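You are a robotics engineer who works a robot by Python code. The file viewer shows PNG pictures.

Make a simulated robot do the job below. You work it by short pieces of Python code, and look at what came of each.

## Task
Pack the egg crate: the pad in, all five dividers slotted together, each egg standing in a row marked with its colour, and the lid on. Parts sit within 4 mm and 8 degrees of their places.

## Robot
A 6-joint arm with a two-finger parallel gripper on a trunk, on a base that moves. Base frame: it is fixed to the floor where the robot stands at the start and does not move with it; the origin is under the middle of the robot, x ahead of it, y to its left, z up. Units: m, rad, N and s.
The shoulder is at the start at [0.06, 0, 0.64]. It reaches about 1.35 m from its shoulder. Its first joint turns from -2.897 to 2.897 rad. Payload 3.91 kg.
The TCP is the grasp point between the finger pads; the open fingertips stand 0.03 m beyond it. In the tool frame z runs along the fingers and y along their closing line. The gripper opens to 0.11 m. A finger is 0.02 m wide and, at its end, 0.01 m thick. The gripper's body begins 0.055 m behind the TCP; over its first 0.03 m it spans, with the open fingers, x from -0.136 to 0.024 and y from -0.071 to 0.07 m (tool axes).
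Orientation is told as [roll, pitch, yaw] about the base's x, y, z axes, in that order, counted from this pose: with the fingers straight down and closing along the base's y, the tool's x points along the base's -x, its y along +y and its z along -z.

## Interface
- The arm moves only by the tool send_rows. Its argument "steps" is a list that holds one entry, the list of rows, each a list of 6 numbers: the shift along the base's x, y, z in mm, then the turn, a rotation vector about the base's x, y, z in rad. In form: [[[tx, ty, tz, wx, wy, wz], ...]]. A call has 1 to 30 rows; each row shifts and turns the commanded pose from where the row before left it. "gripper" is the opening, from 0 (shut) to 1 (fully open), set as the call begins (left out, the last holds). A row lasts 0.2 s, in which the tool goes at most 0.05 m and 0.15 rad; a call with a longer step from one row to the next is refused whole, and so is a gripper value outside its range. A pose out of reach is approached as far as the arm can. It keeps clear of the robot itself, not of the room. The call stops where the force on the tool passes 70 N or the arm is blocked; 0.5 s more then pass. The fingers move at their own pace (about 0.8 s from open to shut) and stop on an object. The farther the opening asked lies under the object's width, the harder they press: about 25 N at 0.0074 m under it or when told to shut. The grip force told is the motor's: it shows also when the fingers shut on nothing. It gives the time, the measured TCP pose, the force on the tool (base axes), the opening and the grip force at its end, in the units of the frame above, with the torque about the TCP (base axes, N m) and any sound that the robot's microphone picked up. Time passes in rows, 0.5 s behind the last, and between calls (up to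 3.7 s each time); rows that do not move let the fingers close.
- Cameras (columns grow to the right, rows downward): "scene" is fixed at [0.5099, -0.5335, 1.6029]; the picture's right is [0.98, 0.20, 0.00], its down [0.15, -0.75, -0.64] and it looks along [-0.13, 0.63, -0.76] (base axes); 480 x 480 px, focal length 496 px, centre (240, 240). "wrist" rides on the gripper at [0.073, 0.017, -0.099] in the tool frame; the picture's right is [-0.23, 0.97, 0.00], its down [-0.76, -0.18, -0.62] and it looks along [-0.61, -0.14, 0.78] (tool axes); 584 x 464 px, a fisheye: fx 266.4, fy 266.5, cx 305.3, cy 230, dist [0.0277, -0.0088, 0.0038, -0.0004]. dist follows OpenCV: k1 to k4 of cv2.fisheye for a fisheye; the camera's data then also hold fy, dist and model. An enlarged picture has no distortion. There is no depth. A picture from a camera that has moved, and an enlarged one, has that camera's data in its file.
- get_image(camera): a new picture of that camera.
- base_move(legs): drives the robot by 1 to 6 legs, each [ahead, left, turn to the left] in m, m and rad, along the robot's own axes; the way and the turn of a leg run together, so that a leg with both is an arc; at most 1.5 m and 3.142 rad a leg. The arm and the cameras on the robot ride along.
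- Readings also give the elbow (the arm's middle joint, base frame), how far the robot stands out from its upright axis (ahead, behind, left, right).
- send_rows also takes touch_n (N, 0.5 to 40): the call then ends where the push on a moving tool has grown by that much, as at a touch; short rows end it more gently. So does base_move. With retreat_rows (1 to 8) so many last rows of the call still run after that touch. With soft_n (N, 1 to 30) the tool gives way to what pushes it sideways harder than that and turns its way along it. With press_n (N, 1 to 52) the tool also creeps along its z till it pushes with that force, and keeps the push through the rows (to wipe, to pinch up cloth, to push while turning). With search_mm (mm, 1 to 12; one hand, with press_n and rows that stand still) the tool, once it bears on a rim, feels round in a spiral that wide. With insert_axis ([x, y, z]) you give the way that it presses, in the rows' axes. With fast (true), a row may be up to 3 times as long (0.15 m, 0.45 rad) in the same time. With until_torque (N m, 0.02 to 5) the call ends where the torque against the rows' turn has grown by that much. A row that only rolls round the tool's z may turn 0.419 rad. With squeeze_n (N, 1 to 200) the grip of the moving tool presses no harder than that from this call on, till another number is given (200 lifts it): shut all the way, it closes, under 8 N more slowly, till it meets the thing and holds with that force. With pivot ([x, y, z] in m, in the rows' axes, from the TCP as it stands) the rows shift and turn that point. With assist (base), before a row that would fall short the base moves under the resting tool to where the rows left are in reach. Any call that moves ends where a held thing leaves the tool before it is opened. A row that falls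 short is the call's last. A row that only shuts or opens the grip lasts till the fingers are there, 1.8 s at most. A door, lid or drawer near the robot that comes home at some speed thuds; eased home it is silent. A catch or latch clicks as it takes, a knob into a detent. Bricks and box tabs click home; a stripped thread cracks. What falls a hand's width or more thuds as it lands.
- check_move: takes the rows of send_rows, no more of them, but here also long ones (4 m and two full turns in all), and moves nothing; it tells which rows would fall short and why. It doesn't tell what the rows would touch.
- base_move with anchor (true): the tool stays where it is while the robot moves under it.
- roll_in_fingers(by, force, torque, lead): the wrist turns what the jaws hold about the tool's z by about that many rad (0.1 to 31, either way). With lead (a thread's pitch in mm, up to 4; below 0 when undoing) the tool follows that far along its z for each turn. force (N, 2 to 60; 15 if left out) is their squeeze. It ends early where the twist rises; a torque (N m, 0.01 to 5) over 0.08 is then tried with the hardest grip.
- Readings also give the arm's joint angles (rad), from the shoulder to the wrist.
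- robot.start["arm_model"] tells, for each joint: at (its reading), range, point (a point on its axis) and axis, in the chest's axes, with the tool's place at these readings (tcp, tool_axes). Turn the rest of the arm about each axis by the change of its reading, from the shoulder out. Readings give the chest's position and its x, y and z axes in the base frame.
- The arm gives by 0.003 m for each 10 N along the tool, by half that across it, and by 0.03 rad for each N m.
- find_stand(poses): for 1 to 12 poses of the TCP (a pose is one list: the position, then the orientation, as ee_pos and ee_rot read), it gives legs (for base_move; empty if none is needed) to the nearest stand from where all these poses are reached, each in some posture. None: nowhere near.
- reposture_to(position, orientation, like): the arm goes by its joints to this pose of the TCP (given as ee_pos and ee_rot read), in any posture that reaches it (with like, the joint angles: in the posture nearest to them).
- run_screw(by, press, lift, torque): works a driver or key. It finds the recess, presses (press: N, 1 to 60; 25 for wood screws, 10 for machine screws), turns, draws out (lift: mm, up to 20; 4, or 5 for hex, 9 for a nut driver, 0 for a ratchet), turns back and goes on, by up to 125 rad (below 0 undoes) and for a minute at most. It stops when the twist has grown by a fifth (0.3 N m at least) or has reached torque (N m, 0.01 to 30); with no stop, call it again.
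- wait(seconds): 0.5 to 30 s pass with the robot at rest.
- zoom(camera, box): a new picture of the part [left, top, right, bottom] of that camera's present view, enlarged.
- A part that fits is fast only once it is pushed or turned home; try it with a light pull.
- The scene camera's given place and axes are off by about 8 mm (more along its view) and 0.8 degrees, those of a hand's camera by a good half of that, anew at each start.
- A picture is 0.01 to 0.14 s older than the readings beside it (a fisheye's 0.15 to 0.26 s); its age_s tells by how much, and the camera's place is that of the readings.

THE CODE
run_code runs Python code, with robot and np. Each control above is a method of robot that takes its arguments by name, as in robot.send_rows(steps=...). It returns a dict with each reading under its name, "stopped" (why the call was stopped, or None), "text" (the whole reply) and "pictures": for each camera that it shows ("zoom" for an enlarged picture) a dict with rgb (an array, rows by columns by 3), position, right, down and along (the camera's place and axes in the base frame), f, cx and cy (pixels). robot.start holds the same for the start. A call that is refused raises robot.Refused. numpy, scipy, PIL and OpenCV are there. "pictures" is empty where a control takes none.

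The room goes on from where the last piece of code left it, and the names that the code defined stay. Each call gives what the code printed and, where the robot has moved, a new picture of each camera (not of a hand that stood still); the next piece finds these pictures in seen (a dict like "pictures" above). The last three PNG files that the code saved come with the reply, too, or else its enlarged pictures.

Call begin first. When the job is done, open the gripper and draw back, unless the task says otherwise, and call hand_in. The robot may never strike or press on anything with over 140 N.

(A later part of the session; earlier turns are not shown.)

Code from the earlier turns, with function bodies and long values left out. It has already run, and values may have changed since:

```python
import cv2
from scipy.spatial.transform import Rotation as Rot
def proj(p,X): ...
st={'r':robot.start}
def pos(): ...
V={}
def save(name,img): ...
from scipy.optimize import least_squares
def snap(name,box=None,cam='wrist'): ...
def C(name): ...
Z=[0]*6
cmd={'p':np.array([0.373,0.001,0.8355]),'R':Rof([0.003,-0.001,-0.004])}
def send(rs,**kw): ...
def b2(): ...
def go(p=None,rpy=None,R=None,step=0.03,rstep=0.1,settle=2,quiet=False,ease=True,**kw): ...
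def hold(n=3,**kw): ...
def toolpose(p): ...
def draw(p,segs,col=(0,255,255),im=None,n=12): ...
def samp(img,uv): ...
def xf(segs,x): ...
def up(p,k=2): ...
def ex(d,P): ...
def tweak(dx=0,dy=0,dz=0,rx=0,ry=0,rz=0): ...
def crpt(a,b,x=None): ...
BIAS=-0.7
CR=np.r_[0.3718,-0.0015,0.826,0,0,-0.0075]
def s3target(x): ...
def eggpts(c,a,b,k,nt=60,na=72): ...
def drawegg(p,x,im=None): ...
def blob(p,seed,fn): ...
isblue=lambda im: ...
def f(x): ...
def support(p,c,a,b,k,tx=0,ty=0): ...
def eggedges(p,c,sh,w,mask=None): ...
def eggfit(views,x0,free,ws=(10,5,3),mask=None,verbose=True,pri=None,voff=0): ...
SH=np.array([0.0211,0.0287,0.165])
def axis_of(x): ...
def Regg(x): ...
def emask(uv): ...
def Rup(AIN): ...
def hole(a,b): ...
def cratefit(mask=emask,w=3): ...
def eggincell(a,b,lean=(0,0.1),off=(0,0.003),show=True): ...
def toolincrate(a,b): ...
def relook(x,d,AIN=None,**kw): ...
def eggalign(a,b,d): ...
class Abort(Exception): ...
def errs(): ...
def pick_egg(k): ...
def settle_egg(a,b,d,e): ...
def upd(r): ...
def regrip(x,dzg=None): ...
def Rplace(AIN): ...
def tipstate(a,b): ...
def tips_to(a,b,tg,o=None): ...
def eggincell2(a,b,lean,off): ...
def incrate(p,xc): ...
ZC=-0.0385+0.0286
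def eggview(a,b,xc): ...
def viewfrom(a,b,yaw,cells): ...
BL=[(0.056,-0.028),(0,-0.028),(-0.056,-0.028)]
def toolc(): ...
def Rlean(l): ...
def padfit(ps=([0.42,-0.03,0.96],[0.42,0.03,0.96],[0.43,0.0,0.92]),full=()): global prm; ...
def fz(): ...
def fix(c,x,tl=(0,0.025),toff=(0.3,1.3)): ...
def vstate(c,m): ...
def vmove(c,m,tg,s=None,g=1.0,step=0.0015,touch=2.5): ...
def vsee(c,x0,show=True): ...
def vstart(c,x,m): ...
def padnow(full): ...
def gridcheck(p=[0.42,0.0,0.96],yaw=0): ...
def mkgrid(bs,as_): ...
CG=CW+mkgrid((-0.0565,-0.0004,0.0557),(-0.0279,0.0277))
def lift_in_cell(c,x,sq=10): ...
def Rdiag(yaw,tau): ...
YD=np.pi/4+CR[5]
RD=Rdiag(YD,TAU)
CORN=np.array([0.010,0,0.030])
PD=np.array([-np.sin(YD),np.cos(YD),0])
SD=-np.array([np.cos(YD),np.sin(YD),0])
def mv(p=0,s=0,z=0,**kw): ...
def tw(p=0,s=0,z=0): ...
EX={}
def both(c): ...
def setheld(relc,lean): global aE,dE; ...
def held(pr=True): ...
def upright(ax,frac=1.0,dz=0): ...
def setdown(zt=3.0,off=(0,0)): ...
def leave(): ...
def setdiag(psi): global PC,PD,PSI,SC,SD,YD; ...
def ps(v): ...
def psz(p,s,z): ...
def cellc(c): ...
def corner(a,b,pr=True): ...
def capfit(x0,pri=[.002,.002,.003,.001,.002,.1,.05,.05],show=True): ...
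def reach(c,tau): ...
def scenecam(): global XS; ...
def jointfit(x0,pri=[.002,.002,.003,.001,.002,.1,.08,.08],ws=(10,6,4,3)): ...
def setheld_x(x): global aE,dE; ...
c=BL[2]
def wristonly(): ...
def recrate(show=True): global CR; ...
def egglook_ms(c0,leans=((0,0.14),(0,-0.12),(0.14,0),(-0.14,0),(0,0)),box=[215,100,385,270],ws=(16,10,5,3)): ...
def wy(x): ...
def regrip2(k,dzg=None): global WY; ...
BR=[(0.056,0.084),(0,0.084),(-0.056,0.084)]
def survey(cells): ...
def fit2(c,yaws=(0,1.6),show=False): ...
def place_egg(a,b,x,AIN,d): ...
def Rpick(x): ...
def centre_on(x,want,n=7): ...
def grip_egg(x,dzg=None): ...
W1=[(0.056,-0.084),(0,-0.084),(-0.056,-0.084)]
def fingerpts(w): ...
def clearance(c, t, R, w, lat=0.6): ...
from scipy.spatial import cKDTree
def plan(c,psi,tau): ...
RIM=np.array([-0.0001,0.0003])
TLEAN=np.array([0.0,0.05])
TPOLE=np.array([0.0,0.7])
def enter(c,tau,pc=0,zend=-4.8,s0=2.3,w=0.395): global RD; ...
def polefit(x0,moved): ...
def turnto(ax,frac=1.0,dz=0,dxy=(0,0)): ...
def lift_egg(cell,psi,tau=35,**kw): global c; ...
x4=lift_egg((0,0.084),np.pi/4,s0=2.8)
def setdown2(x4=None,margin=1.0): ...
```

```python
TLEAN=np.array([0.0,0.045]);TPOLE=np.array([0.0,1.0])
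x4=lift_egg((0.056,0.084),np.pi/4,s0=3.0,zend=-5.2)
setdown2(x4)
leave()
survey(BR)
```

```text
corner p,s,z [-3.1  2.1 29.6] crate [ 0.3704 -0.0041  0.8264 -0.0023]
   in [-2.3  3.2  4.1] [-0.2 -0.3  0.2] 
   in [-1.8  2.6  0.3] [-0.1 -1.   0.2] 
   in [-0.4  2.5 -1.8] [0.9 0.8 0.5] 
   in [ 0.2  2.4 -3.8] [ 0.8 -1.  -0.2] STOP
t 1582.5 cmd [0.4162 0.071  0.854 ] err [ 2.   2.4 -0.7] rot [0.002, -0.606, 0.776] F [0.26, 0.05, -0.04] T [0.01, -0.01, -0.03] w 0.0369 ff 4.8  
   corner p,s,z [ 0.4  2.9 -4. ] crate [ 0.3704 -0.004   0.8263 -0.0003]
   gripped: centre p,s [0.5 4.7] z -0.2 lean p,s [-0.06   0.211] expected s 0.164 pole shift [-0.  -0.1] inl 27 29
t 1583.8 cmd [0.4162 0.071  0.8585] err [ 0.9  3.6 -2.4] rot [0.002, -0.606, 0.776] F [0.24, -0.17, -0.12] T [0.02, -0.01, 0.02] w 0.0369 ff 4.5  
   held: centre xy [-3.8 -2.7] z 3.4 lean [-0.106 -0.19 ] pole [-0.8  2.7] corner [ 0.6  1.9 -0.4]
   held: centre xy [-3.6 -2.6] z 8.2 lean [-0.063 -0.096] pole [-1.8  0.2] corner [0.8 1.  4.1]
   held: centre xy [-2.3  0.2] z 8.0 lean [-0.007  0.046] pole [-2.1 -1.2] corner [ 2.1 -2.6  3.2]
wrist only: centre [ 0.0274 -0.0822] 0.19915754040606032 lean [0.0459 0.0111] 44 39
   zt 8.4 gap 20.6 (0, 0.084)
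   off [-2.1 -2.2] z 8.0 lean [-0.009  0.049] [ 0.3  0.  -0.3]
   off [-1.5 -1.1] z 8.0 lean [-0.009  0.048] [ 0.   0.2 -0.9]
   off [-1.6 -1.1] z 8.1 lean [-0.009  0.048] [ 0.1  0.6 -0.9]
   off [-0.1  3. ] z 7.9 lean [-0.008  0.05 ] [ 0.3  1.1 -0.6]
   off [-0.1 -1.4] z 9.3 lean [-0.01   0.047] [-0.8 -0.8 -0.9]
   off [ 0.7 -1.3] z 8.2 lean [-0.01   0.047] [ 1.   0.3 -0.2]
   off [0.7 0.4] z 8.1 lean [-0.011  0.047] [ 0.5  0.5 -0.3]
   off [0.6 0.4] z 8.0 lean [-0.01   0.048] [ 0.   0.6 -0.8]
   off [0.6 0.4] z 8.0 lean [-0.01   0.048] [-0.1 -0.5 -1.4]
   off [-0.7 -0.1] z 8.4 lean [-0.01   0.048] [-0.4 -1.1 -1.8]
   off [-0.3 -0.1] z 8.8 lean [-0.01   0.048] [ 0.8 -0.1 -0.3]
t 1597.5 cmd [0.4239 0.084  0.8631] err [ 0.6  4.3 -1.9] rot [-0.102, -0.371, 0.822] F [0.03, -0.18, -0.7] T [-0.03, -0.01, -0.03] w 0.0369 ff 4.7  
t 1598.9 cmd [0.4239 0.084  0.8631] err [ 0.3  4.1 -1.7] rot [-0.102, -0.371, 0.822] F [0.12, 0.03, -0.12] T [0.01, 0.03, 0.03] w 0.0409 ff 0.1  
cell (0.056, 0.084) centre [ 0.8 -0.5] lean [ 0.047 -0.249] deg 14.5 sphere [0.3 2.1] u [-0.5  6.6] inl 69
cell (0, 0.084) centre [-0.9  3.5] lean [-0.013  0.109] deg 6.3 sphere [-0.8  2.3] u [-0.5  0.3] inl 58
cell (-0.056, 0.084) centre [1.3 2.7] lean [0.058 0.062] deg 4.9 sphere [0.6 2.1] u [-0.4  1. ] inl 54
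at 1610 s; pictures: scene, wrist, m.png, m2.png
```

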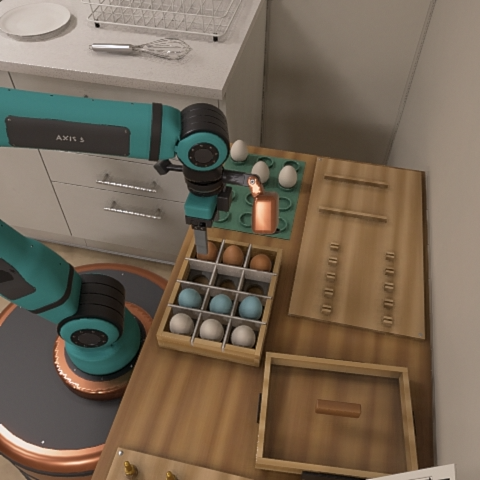

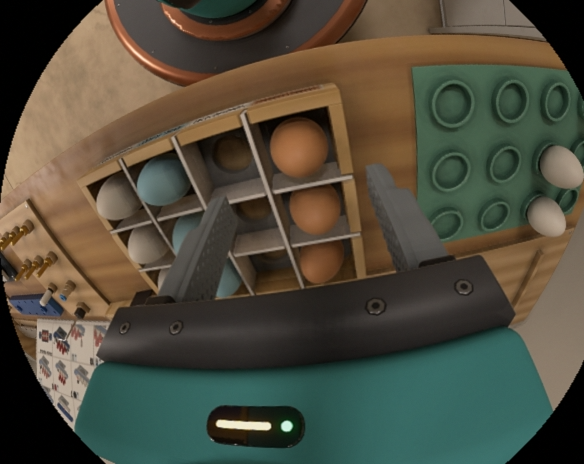

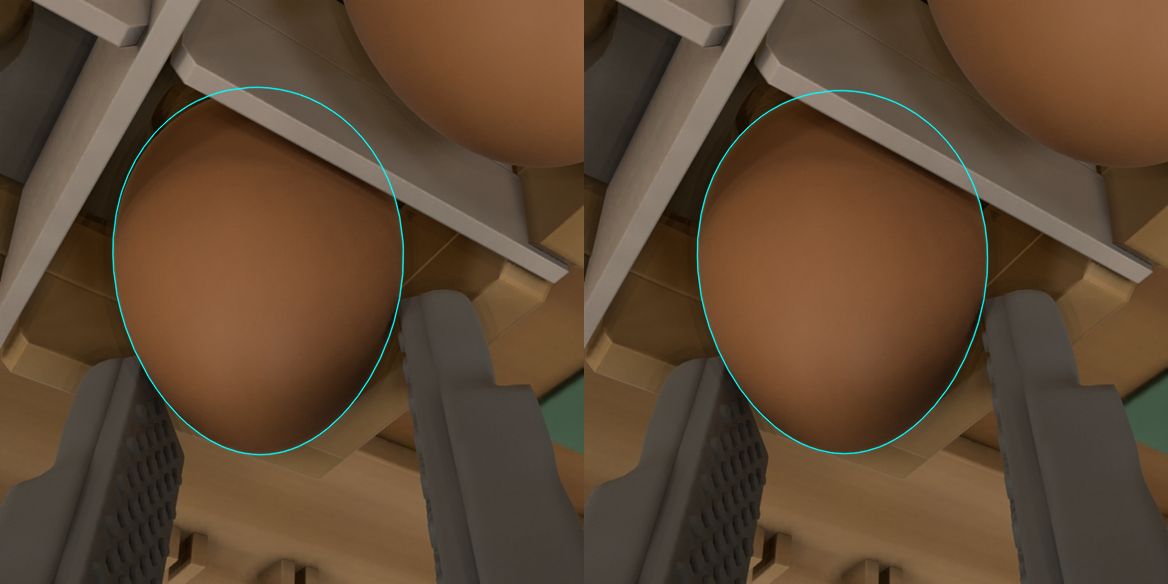

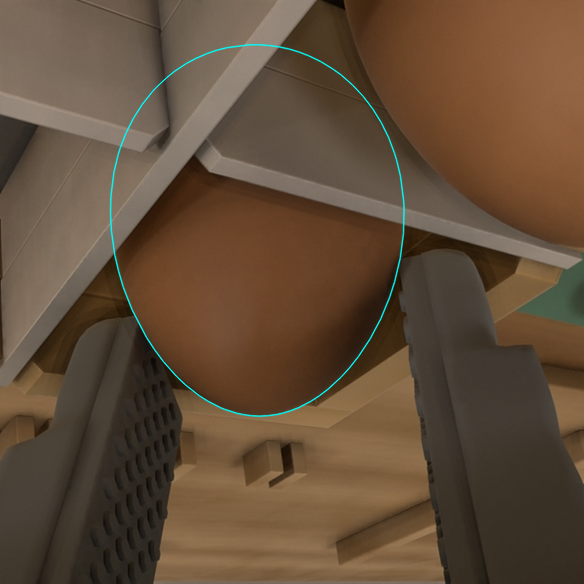

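```python
import time
def cpoints(segs,spacing=0.004):
    M=[];T=[]
    for a,b in segs:
        a=np.array(a,float);b=np.array(b,float);L=np.linalg.norm(b-a);m=max(1,int(L/spacing))
        for s_ in (np.arange(m)+0.5)/m: M.append(a+(b-a)*s_);T.append((b-a)/L)
    return np.array(M),np.array(T)
CM,CT=cpoints(CG,0.003)
def visible(p,x):
    cam=Rot.from_euler('xyz',x[3:]).inv().apply(np.array(p['position'])-x[:3]);ok=np.ones(len(CM),bool)
    for k,e in EX.items():
        for hz,rr in((0.0,0.0225),(0.012,0.0195),(0.019,0.015)):
            ce=e[:3]+axis_of(e)*hz+([0,0,0.004] if k==c else 0);v=CM-cam;L=np.linalg.norm(v,axis=1);v=v/L[:,None]
            tt=np.clip((ce-cam)@v.T,0,L);ok&=np.linalg.norm(cam+v*tt[:,None]-ce,axis=1)>rr+(0.002 if k==c else 0)
    return ok
def efit(p,g,M,T,x0,xp,w,iters,prior):
    x=np.array(x0,float);H,W=g.shape[:2]
    for it in range(iters):
        R=Rot.from_euler('xyz',x[3:6]);P=R.apply(M)+x[:3]
        uv=proj(p,P);t=proj(p,P+R.apply(T)*0.0005)-uv;t/=np.linalg.norm(t,axis=1)[:,None];nn=np.c_[-t[:,1],t[:,0]]
        ww=w if it==0 else 2
        o=np.arange(-ww-1,ww+1.01,0.25)
        I=np.mean([samp(g,uv[:,None]+nn[:,None]*o[None,:,None]+t[:,None]*k) for k in (-1.5,0,1.5)],0)
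        G=np.linalg.norm(I[:,4:]-I[:,:-4],axis=-1);oo=o[2:-2]
        j=G.argmax(1);ok=(G.max(1)>2)&(j>0)&(j<len(oo)-1)&(uv[:,0]>ww+2)&(uv[:,0]<W-ww-2)&(uv[:,1]>ww+2)&(uv[:,1]<H-ww-2)&emask(uv)
        q=uv+nn*oo[j][:,None]
        def f(y):
            r=((proj(p,Rot.from_euler('xyz',y[3:6]).apply(M[ok])+y[:3])-q[ok])*nn[ok]).sum(1)/0.4
            return np.r_[r,(y-xp)/prior]
        s_=least_squares(f,x,loss='cauchy',x_scale=0.001,max_nfev=12);x=s_.x
    r=s_.fun[:ok.sum()]*0.4
    return x,(np.abs(r)<0.7).sum(),ok.sum()
def cratefit(mask=None,w=3):
    s=snap('al');g=cv2.GaussianBlur(s['rgb'].astype(np.float32),(0,0),0.6)
    vis=visible(s,CR);M,T=CM[vis],CT[vis];pr=np.array([0.003,0.003,0.002,0.003,0.003,0.003])
    # coarse search on gradient score
    gg=cv2.GaussianBlur(g,(0,0),0.7);mag=np.sqrt((cv2.Sobel(gg,cv2.CV_32F,1,0)**2+cv2.Sobel(gg,cv2.CV_32F,0,1)**2).sum(-1));mag=np.minimum(mag,60)
    P0=Rot.from_euler('xyz',CR[3:]).apply(M)+CR[:3];uv=proj(s,P0)
    ok=emask(uv)&(uv[:,0]>15)&(uv[:,0]<569)&(uv[:,1]>15)&(uv[:,1]<449);P0=P0[ok];uv=uv[ok]
    J=np.stack([(proj(s,P0+e*0.001)-uv) for e in np.eye(3)],-1)
    gr=np.array(np.meshgrid(np.arange(-3.5,3.6,0.5),np.arange(-3.5,3.6,0.5),np.arange(-2,2.1,0.5))).reshape(3,-1).T
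    U=uv[None]+np.einsum('nij,gj->gni',J,gr)
    sc=cv2.remap(mag,(U[...,0]-0.5).astype(np.float32),(U[...,1]-0.5).astype(np.float32),cv2.INTER_LINEAR).mean(1)
    x0=CR.copy();x0[:3]+=gr[sc.argmax()]*0.001
    x,ni,n=efit(s,g,M,T,x0,CR,2.5,4,pr)
    cratefit.q=(int(ni),int(n));return x
t0=time.time();print(cratefit(),cratefit.q,time.time()-t0)
def target(lean=0.05,pole=0.6):
    global TLEAN,TPOLE
    TLEAN=SC*lean;TPOLE=RIM*1000+SC*pole
def lift_egg(cell,psi,tau=35,lean=0.05,pole=0.6,**kw):
    global c
    c=cell;setdiag(psi);target(lean,pole);x=EX[c];sec=ps(x[:2]+0.005*x[6:]-cellc(c))*1000
    q=enter(c,np.radians(tau),pc=sec[0]*0.8,**kw)
    send([Z]*7,gripper=0.0,squeeze_n=7);b2();w=st['r']['grip_width']
    q=corner(*cellc(c));print('   fit',cratefit.q);x1=polefit(x,abs(sec[0]-q[0])>1.5);setheld_x(x1)
    zl=4.5+max(0,abs(x1[6:]@PC)*25-1.5)
    r=mv(0,0,4.5,step=0.0015,ease=False,settle=3)
    e,ax=held()
    if st['r']['grip_width']<w-0.0005 or w<0.0362: raise Abort('slid')
    if np.linalg.norm(ax[:2]-TLEAN)>0.16:
        r=turnto(ax,0.45,dz=zl-e[2]);e,ax=held()
        if r['stopped']: raise Abort('touch in turn')
    r=turnto(ax,1.0,dz=zl-e[2],dxy=(TPOLE+26*TLEAN-e[:2])*0.6);e,ax=held()
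    if r['stopped']: raise Abort('touch in turn')
    if st['r']['grip_width']<w-0.0005: raise Abort('slid')
    x4=wristonly();save('m2',draw(up(C('al')),xf(CG,corner.xc)))
    return x4
def enter(c,tau,pc=0,zend=-4.8,s0=2.3,w=0.395):
    global RD
    RD=Rdiag(YD,tau);a,b=cellc(c)
    tg=crpt(a,b)+[0,0,0.03]-RD@CORN+[-0.002,0.001,0]+SD*s0/1000+PD*pc/1000
    if cmd['p'][2]<0.92: go([cmd['p'][0],cmd['p'][1],0.925],step=0.012,settle=0,quiet=True)
    r=go(tg+[0,0,0.035],R=RD,gripper=w,step=0.02,rstep=0.09,settle=0,quiet=True)
    if r['stopped']: raise Abort(r['stopped'])
    r=go(tg,step=0.008,settle=3,quiet=True)
    if r['stopped'] or np.linalg.norm(pos()-cmd['p'])>0.008: raise Abort('not there')
    q=corner(a,b)
    r=mv(pc-q[0],s0-q[1],8-q[2],step=0.005,touch_n=2,quiet=True)
    if r['stopped']: raise Abort('touch high')
    for i in range(4):
        q=corner(a,b,pr=False)
        if abs(q[0]-pc)<0.6 and abs(q[1]-s0)<0.8: break
        tw((pc-q[0])*0.6,(s0-q[1])*0.6)
    for i in range(8):
        pt=pc if q[2]>5 else 0
        dz=max(-4 if q[2]>1 else -2,(zend-q[2])*0.8)
        r=mv((pt-q[0])*0.6,(s0-q[1])*0.5,dz,step=0.001,touch_n=1.5,ease=False,quiet=True)
        q=corner(a,b,pr=False);print('   in',np.round(q,1),cratefit.q,'STOP' if r['stopped'] else '')
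        if (r['stopped'] and q[2]<zend+1.2) or q[2]<zend+0.5: break
    return q
x4=lift_egg((0.056,0.084),np.pi/4,tau=41,lean=0.06,pole=0.3,s0=1.0,zend=-5.5)
```

```text
[ 0.3706 -0.0039  0.8245  0.0008  0.0015 -0.0051] (311, 352) 1.7823538780212402
   corner p,s,z [ 0.1  1.1 28.4] crate [ 0.3711 -0.0039  0.8273 -0.0002]
   in [-1.8  2.1  4.5] (241, 294) 
   in [-0.7  1.1  0. ] (243, 277) 
   in [ 0.7  0.1 -1.3] (232, 274) 
   in [-0.1  0.9 -2.8] (217, 261) 
   in [-0.4  0.4 -4.7] (218, 257) STOP
t 1627.2 cmd [0.4169 0.0698 0.8504] err [1.5 2.5 2.1] rot [-0.003, -0.72, 0.778] F [0.72, -0.21, 1.02] T [-0.02, -0.03, -0.02] w 0.0374 ff 4.3  
   corner p,s,z [-0.8  0.4 -4. ] crate [ 0.3704 -0.0037  0.8252 -0.0011]
   fit (213, 255)
   gripped: centre p,s [-1.5 -0. ] z -1.4 lean p,s [-0.231  0.148] expected s 0.143 pole shift [-0.1 -0.1] inl 11 24
t 1628.5 cmd [0.4169 0.0698 0.8549] err [1.2 3.2 0.7] rot [0.0, -0.719, 0.778] F [0.81, -0.09, 1.41] T [0.01, -0.09, -0.01] w 0.0328 ff 4.0  
   held: centre xy [ 0.7 -1.2] z 3.4 lean [ 0.059 -0.267] pole [-1.   6.4] corner [-0.6 -0.   0.9]
Traceback (most recent call last):
  File "code164", line 92, in <module>
    x4=lift_egg((0.056,0.084),np.pi/4,tau=41,lean=0.06,pole=0.3,s0=1.0,zend=-5.5)
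  File "code164", line 60, in lift_egg
    if st['r']['grip_width']<w-0.0005 or w<0.0362: raise Abort('slid')
                                                   ^^^^^^^^^^^^^^^^^^^
Abort: slid
at 1629 s; pictures: scene, wrist, 2069_zoom.png
```

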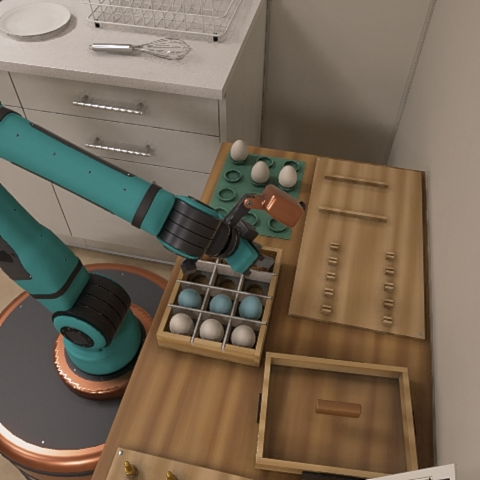

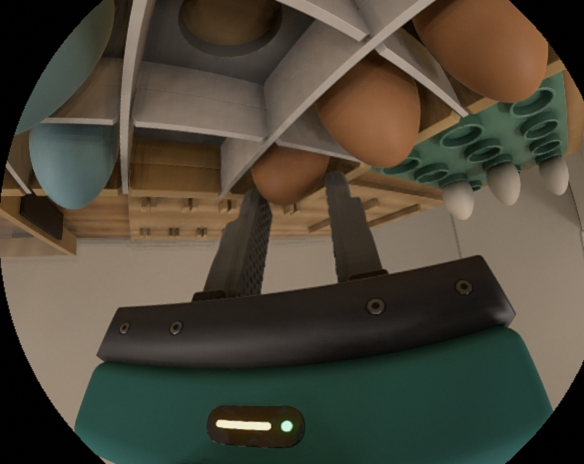

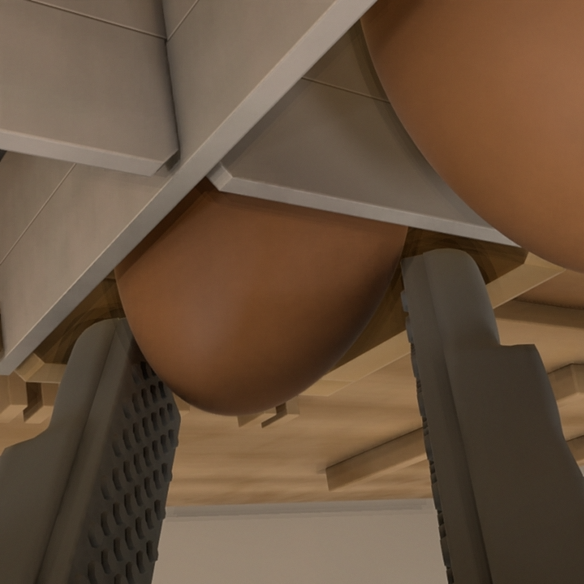

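```python
send([Z]*5,gripper=0.39);b2()
leave()
recrate(False)
survey(BR)
k=BR[0];viewfrom(*k,1.3,[k]);EX[k]=fit2(k,(0,1.3),show=True)
```

```text
t 1629.9 cmd [0.4169 0.0698 0.8549] err [0.  1.6 0.3] rot [0.001, -0.719, 0.778] F [0.32, 0.01, 0.39] T [0.0, -0.02, 0.04] w 0.0427 ff 0.0  
fit [ 0.3699 -0.0036  0.8258  0.0043 -0.0025 -0.0031] n 517 inl 511 med 0.24
fit [ 0.3703 -0.0042  0.8253  0.0048 -0.0033 -0.0031] n 535 inl 524 med 0.23
CR [ 0.3701 -0.0039  0.826   0.      0.     -0.0031]
cell (0.056, 0.084) centre [-0.1 -2.9] lean [ 0.123 -0.369] deg 22.3 sphere [-1.4  0.9] u [-3.6  7.6] inl 64
cell (0, 0.084) centre [-0.8  3.6] lean [-0.011  0.127] deg 7.3 sphere [-0.7  2.3] u [-0.5  0. ] inl 58
cell (-0.056, 0.084) centre [0.8 2.8] lean [0.04  0.069] deg 4.6 sphere [0.3 2. ] u [-0.4  0.8] inl 51
cell (0.056, 0.084) centre [ 0.  -3.2] lean [ 0.118 -0.371] deg 22.3 sphere [-1.2  0.7] u [-3.3  7.4] inl 131
at 1651 s; pictures: scene, wrist, m.png
```

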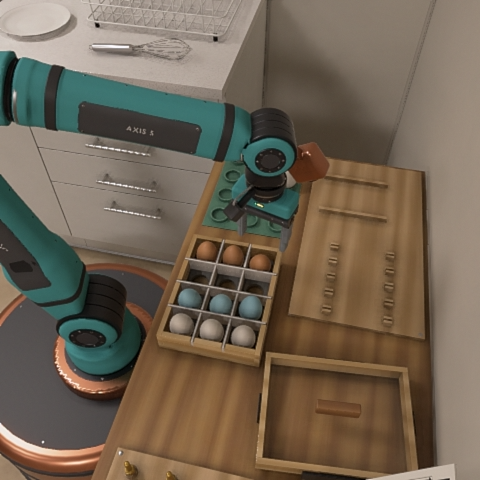

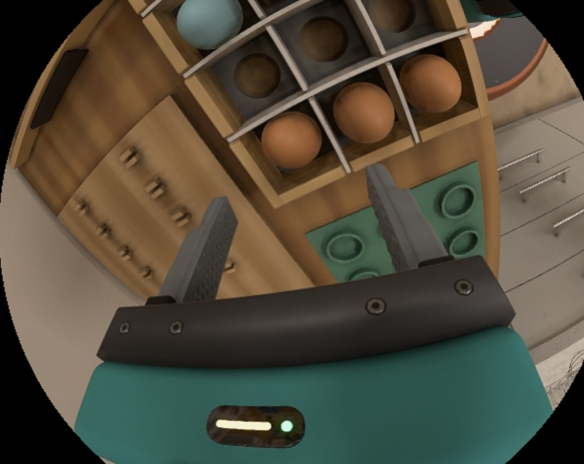

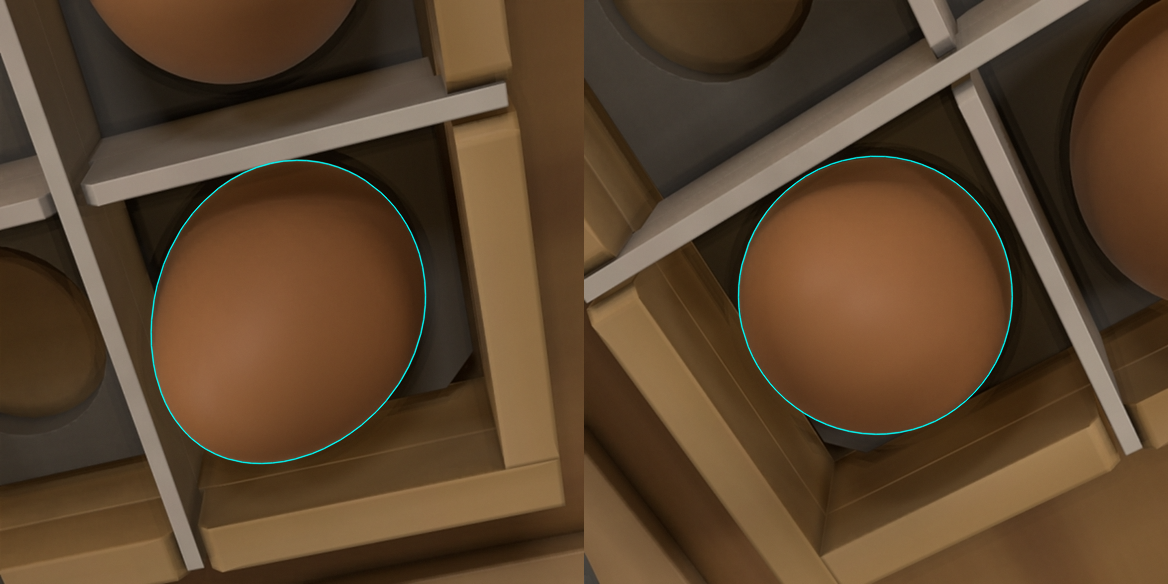

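```python
c=BR[0];setdiag(3*np.pi/4);target(0.06,0.3);x=EX[c];sec=ps(x[:2]+0.005*x[6:]-cellc(c))*1000
print(sec,ps(x[6:]),plan(c,3*np.pi/4,np.radians(37)))
q=enter(c,np.radians(37),pc=sec[0]*0.8,s0=2.8,zend=-5.8)
hold(4)
q=corner(*cellc(c));print(cratefit.q)
x1=capfit(EX[c],pri=[.003,.003,.0008,.001,.002,.1,.1,.1])
save('m',capfit.im);save('m2',draw(up(C('al')),xf(CG,corner.xc)))
```

```text
[4.4673 3.8182] [0.1787 0.3455] (array([4.5, 3.8]), array([0.18, 0.35]), array([-1. , 12.5]), (0, 0.084), 'every row is in reach')
   corner p,s,z [ 4.  -0.2 29.8] crate [ 0.3707 -0.0026  0.826  -0.0004]
   in [3.2 2.  4.9] (335, 362) 
   in [1.6 2.4 1.8] (320, 353) 
   in [ 0.6  3.6 -3.6] (280, 331) 
   in [-0.4  3.4 -4.8] (263, 314) 
   in [ 0.   3.7 -6.3] (242, 299) 
t 1666.7 cmd [0.4357 0.0704 0.8496] err [ 1.5  1.2 -0.4] rot [-0.003, -0.647, 2.351] F [0.04, 0.07, 0.42] T [0.03, 0.04, 0.0] w 0.0436 ff 0.0  
   corner p,s,z [-0.1  3.6 -6.4] crate [ 0.3704 -0.0029  0.8255 -0.0014]
(249, 294)
   cap: centre p,s [1.4 0.4] z -0.7 lean p,s [0.259 0.263] cap in tool [ 3.4  6.6 19.2] n 22 9
at 1667 s; pictures: scene, wrist, m.png, m2.png
```

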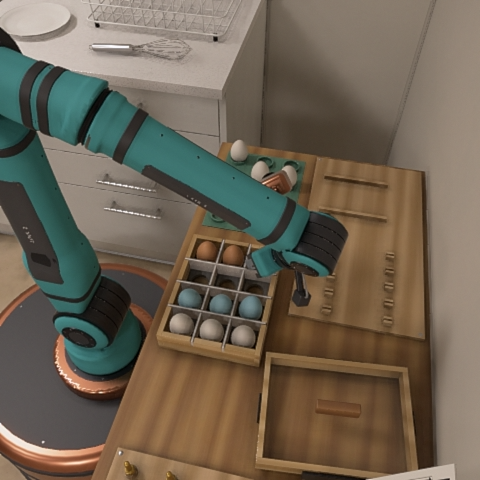

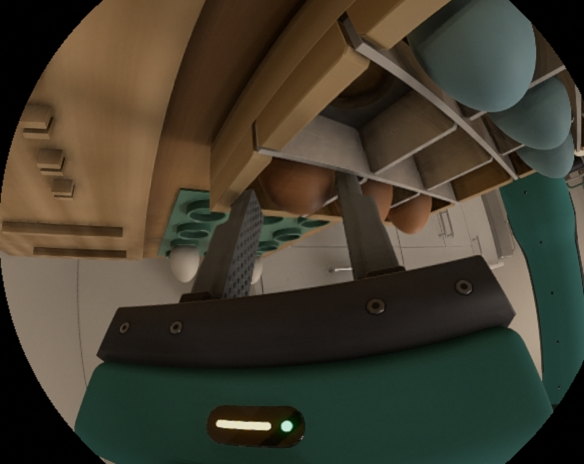

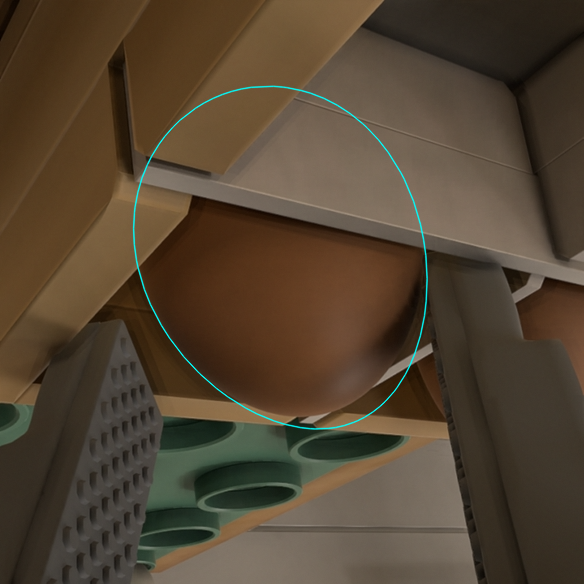

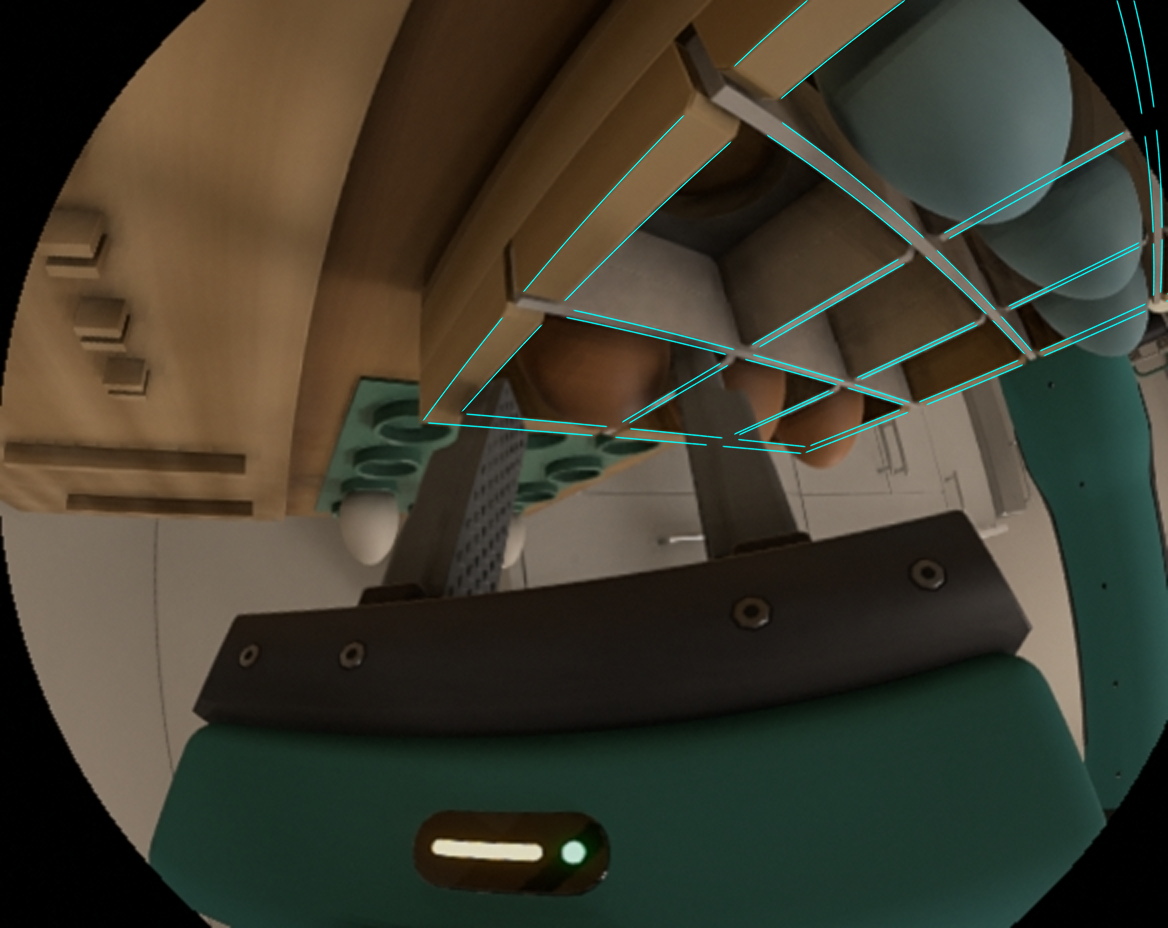

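```python
send([Z]*7,gripper=0.0,squeeze_n=7);b2()
q=corner(*cellc(c))
def multicap(dz,pole,lss=(0.3,0.4,0.5,0.6)):
    xc=corner.xc;s=incrate(snap('z',[225,125,375,245]),xc);res=[];ims=[]
    for ls in lss:
        lp=((corner.c[:2]-pole)@PC)/0.033;ln=PC*lp+SC*ls;x0=np.r_[0,0,0,SH,ln];ax=axis_of(x0)
        sph=pole+0.018*ln;x0[:3]=np.r_[sph,ZC-0.0105+dz+0.0007]+0.0105*ax
        v0=proj(s,np.r_[x0[:2],-0.005])[0][1]
        x,n,ni=eggfit([(s,2)],x0,[0,1,2,6,7],ws=(6,4,3),mask=lambda uv:uv[:,1]>v0-8,verbose=False,pri=[.0005,.0005,.0005,.001,.002,.1,.02,.02])
        print(ls,'centre',np.round(ps(x[:2]-hole(*c))*1000,1),round((x[2]-ZC)*1000,1),'lean',np.round(ps(x[6:]),3),n,ni);res.append(x);ims.append(drawegg(s,x0))
    save('m',np.vstack([np.hstack(ims[:2]),np.hstack(ims[2:])]));return res
pole=EX[c][:2]-0.0285*EX[c][6:]
res=multicap(0,pole)
```

```text
t 1668.7 cmd [0.4357 0.0704 0.8496] err [ 1.1  1.4 -0.1] rot [0.003, -0.649, 2.35] F [-0.12, -0.9, 0.44] T [-0.07, 0.02, 0.01] w 0.037 ff 6.2  
   corner p,s,z [ 0.3  3.2 -6. ] crate [ 0.3705 -0.0028  0.8255 -0.0008]
0.3 centre [-1.4  0.8] -0.2 lean [0.051 0.298] 22 6
0.4 centre [-0.3  3.9] 0.1 lean [0.113 0.393] 27 19
0.5 centre [-0.5  5.9] 0.2 lean [0.072 0.48 ] 20 8
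0.6 centre [-1.6  9.2] -0.8 lean [0.039 0.599] 18 6
at 1669 s; pictures: scene, wrist, m.png
```

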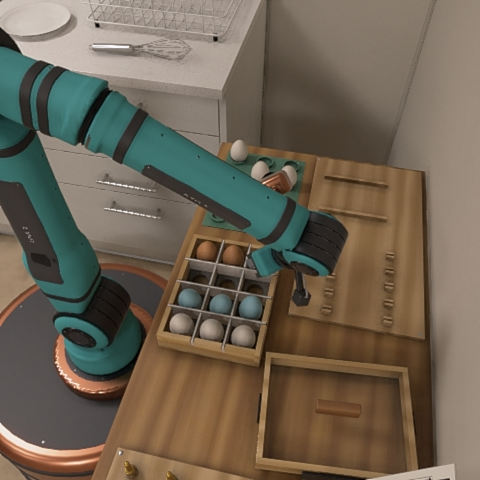

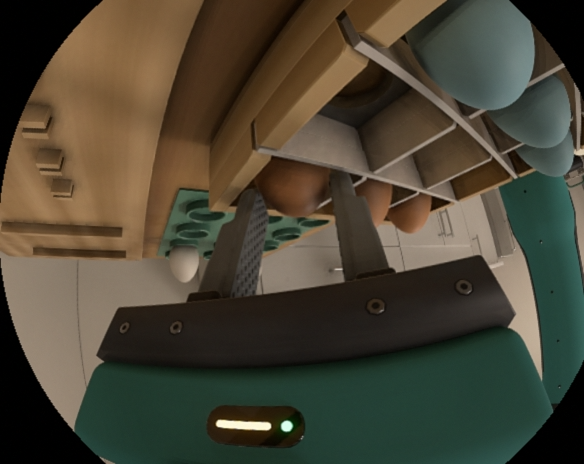

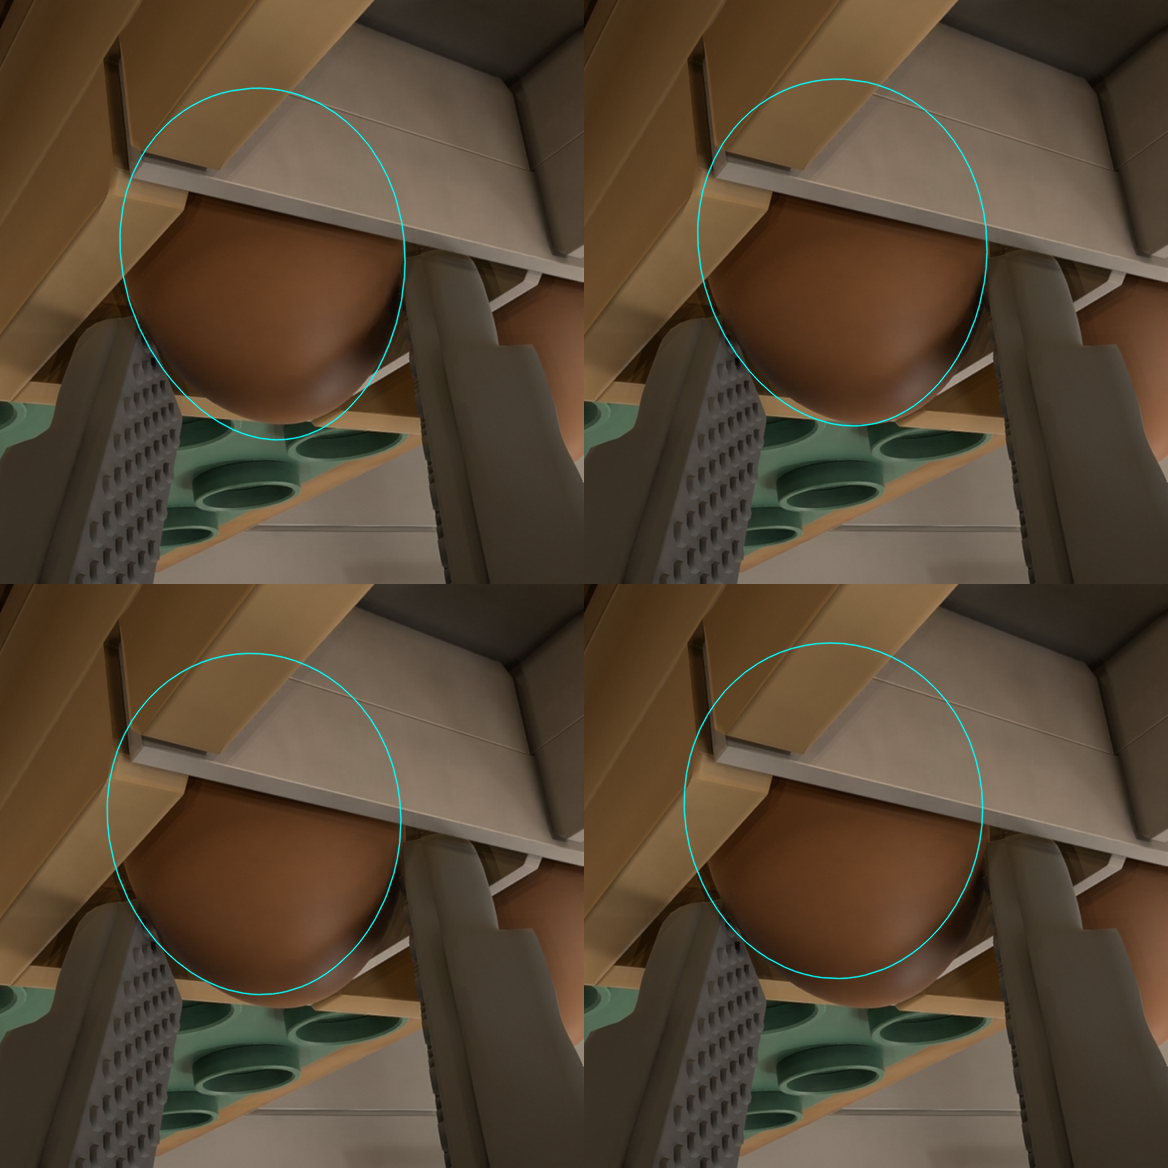

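```python
xm=res[1].copy();xm[6:]=PC*0.11+SC*0.41;xm[:2]+=SC*0.0003;setheld_x(xm);w=st['r']['grip_width']
r=mv(0,0,4.5,step=0.0012,ease=False,settle=3)
e,ax=held()
if st['r']['grip_width']<w-0.0005: raise Abort('slid')
for fr in (0.33,0.5,1.0):
    r=turnto(ax,fr,dz=8-e[2],dxy=(TPOLE+26*TLEAN-e[:2])*0.4);e,ax=held();b2()
    if r['stopped'] or st['r']['grip_width']<w-0.0005: raise Abort('touch/slid')
x4=wristonly()
```

```text
t 1670.6 cmd [0.4357 0.0704 0.8541] err [1.5 1.2 0.2] rot [0.001, -0.649, 2.35] F [0.12, 0.29, -0.63] T [-0.02, 0.03, -0.02] w 0.0375 ff 6.0  
   held: centre xy [ 3.1 -2.4] z 5.1 lean [ 0.205 -0.36 ] pole [-2.7  7.8] corner [-0.7  2.9 -1.1]
   held: centre xy [ 2.1 -1.9] z 6.8 lean [ 0.154 -0.261] pole [-2.3  5.6] corner [-0.5  1.4  0.5]
t 1672.4 cmd [0.4331 0.0747 0.8578] err [ 0.1  2.5 -1.5] rot [0.041, -0.534, 2.327] F [-0.02, 0.09, -0.5] T [0.04, 0.02, 0.01] w 0.037 ff 6.1  
   held: centre xy [ 1.9 -1.3] z 8.6 lean [ 0.098 -0.152] pole [-0.9  3.1] corner [-0.9  0.4  2.1]
t 1674.4 cmd [0.4307 0.0789 0.8593] err [ 0.1  0.6 -0.4] rot [0.079, -0.413, 2.315] F [0.1, -0.02, -0.65] T [0.0, 0.02, 0.02] w 0.037 ff 6.1  
   held: centre xy [ 2.3 -0.6] z 8.5 lean [ 0.038 -0.047] pole [1.2 0.8] corner [-1.8 -0.2  1.7]
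t 1676.2 cmd [0.4285 0.0829 0.8585] err [-0.8  1.6  0.1] rot [0.107, -0.295, 2.303] F [-0.12, 0.2, -0.95] T [0.01, -0.01, -0.01] w 0.037 ff 5.8  
wrist only: centre [-0.3584 -0.9505] -0.8116883923412536 lean [0.0484 0.0293] 50 35
at 1676 s; pictures: scene, wrist, m.png
```

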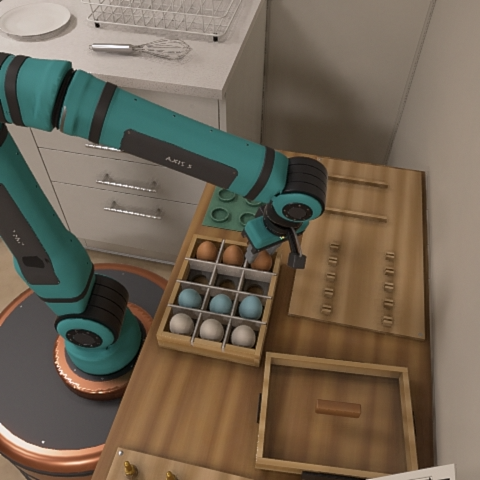

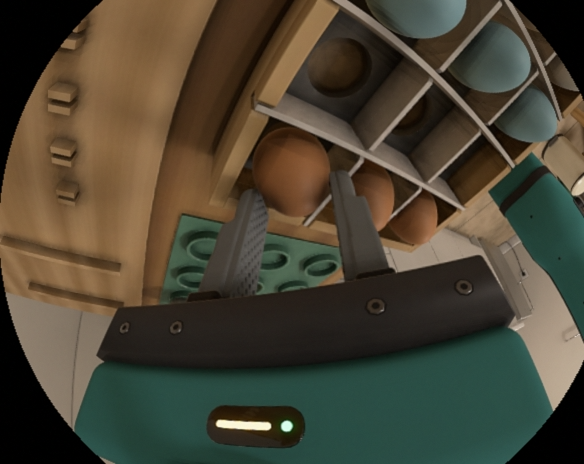

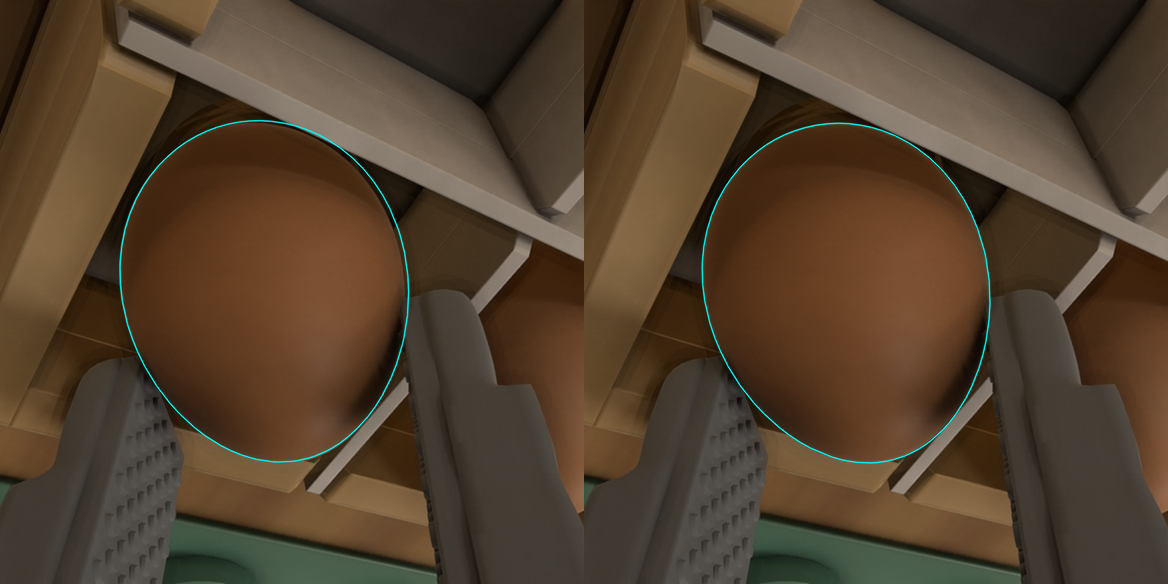

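```python
def fullfit():
    e,ax=held(False)
    s=incrate(snap('z',[225,115,375,235]),corner.xc)
    x4,n,ni=eggfit([(s,2)],held.x,[0,1,2,6,7],ws=(8,5,3),verbose=False,pri=[.0012,.0012,.0012,.001,.002,.1,.06,.06])
    print('full: centre',ps(x4[:2]-held.x[:2])*1000,(x4[2]-held.x[2])*1000,'lean',ps(x4[6:]),n,ni)
    save('m',np.hstack([drawegg(s,held.x),drawegg(s,x4)]));return x4
x4=fullfit()
```

```text
full: centre [-0.393  -1.1919] -1.1890825503914915 lean [0.0418 0.009 ] 71 53
at 1676 s; pictures: m.png
```

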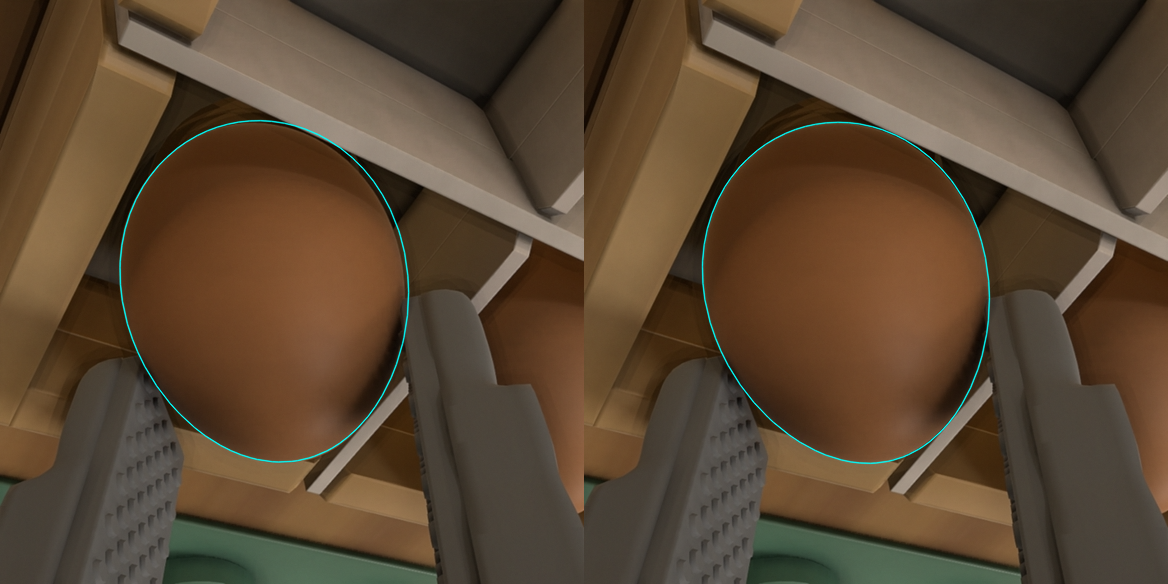

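```python
setheld_x(held.x+(x4-held.x)*0.8)
target(0.055,0.3);TLEAN=TLEAN+PC*0.01
e,ax=held()
r=turnto(ax,1.0,dz=8.5-e[2],dxy=(TPOLE+26*TLEAN-e[:2])*0.5);e,ax=held()
x4=fullfit()
setdown2(x4,margin=0.6)
leave()
del EX[c];survey(BR)
```

```text
held: centre xy [1.9 0.3] z 7.5 lean [-0.011 -0.038] pole [2.2 1.4] corner [-1.8 -0.2  1.7]
   held: centre xy [ 0.7 -2. ] z 8.1 lean [ 0.028 -0.04 ] pole [-0.  -0.9] corner [0.5 0.8 2.3]
full: centre [ 0.0458 -0.302 ] 0.04862067136180738 lean [0.0401 0.0182] 62 41
   zt 7.0 gap 7.7 (0, 0.084)
   off [ 0.  -0.7] z 8.2 lean [ 0.019 -0.049] [-0.1  0.2 -1.1]
   off [ 1.  -0.5] z 6.9 lean [ 0.019 -0.048] [ 0.2  0.2 -0.6]
   off [0.6 0.4] z 7.8 lean [ 0.019 -0.048] [ 0.1 -0.6 -0.6]
   off [-0.8  1.2] z 7.8 lean [ 0.018 -0.048] [ 0.1 -0.4 -0.7]
   off [0.3 0.2] z 7.6 lean [ 0.019 -0.048] [-0.1  0.1 -0.2]
t 1681.7 cmd [0.4292 0.0817 0.8581] err [-0.7  2.4  1.3] rot [0.139, -0.323, 2.296] F [-0.03, 0.05, -0.45] T [0.01, 0.02, -0.01] w 0.037 ff 5.8  
t 1683.1 cmd [0.4292 0.0817 0.8581] err [-0.5  2.4  1.3] rot [0.146, -0.325, 2.293] F [0.11, -0.13, 0.05] T [0.0, -0.01, -0.01] w 0.0414 ff 0.0  
cell (0.056, 0.084) centre [-1.  -2.7] lean [-0.019 -0.11 ] deg 6.4 sphere [-0.8 -1.5] u [-0.4  0.5] inl 64
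cell (0, 0.084) centre [-0.7  3.7] lean [-0.006  0.123] deg 7.1 sphere [-0.6  2.4] u [-0.5  0.2] inl 57
cell (-0.056, 0.084) centre [0.7 2.9] lean [0.036 0.074] deg 4.7 sphere [0.3 2.1] u [-0.3  0.8] inl 52
at 1697 s; pictures: scene, wrist, m.png
```

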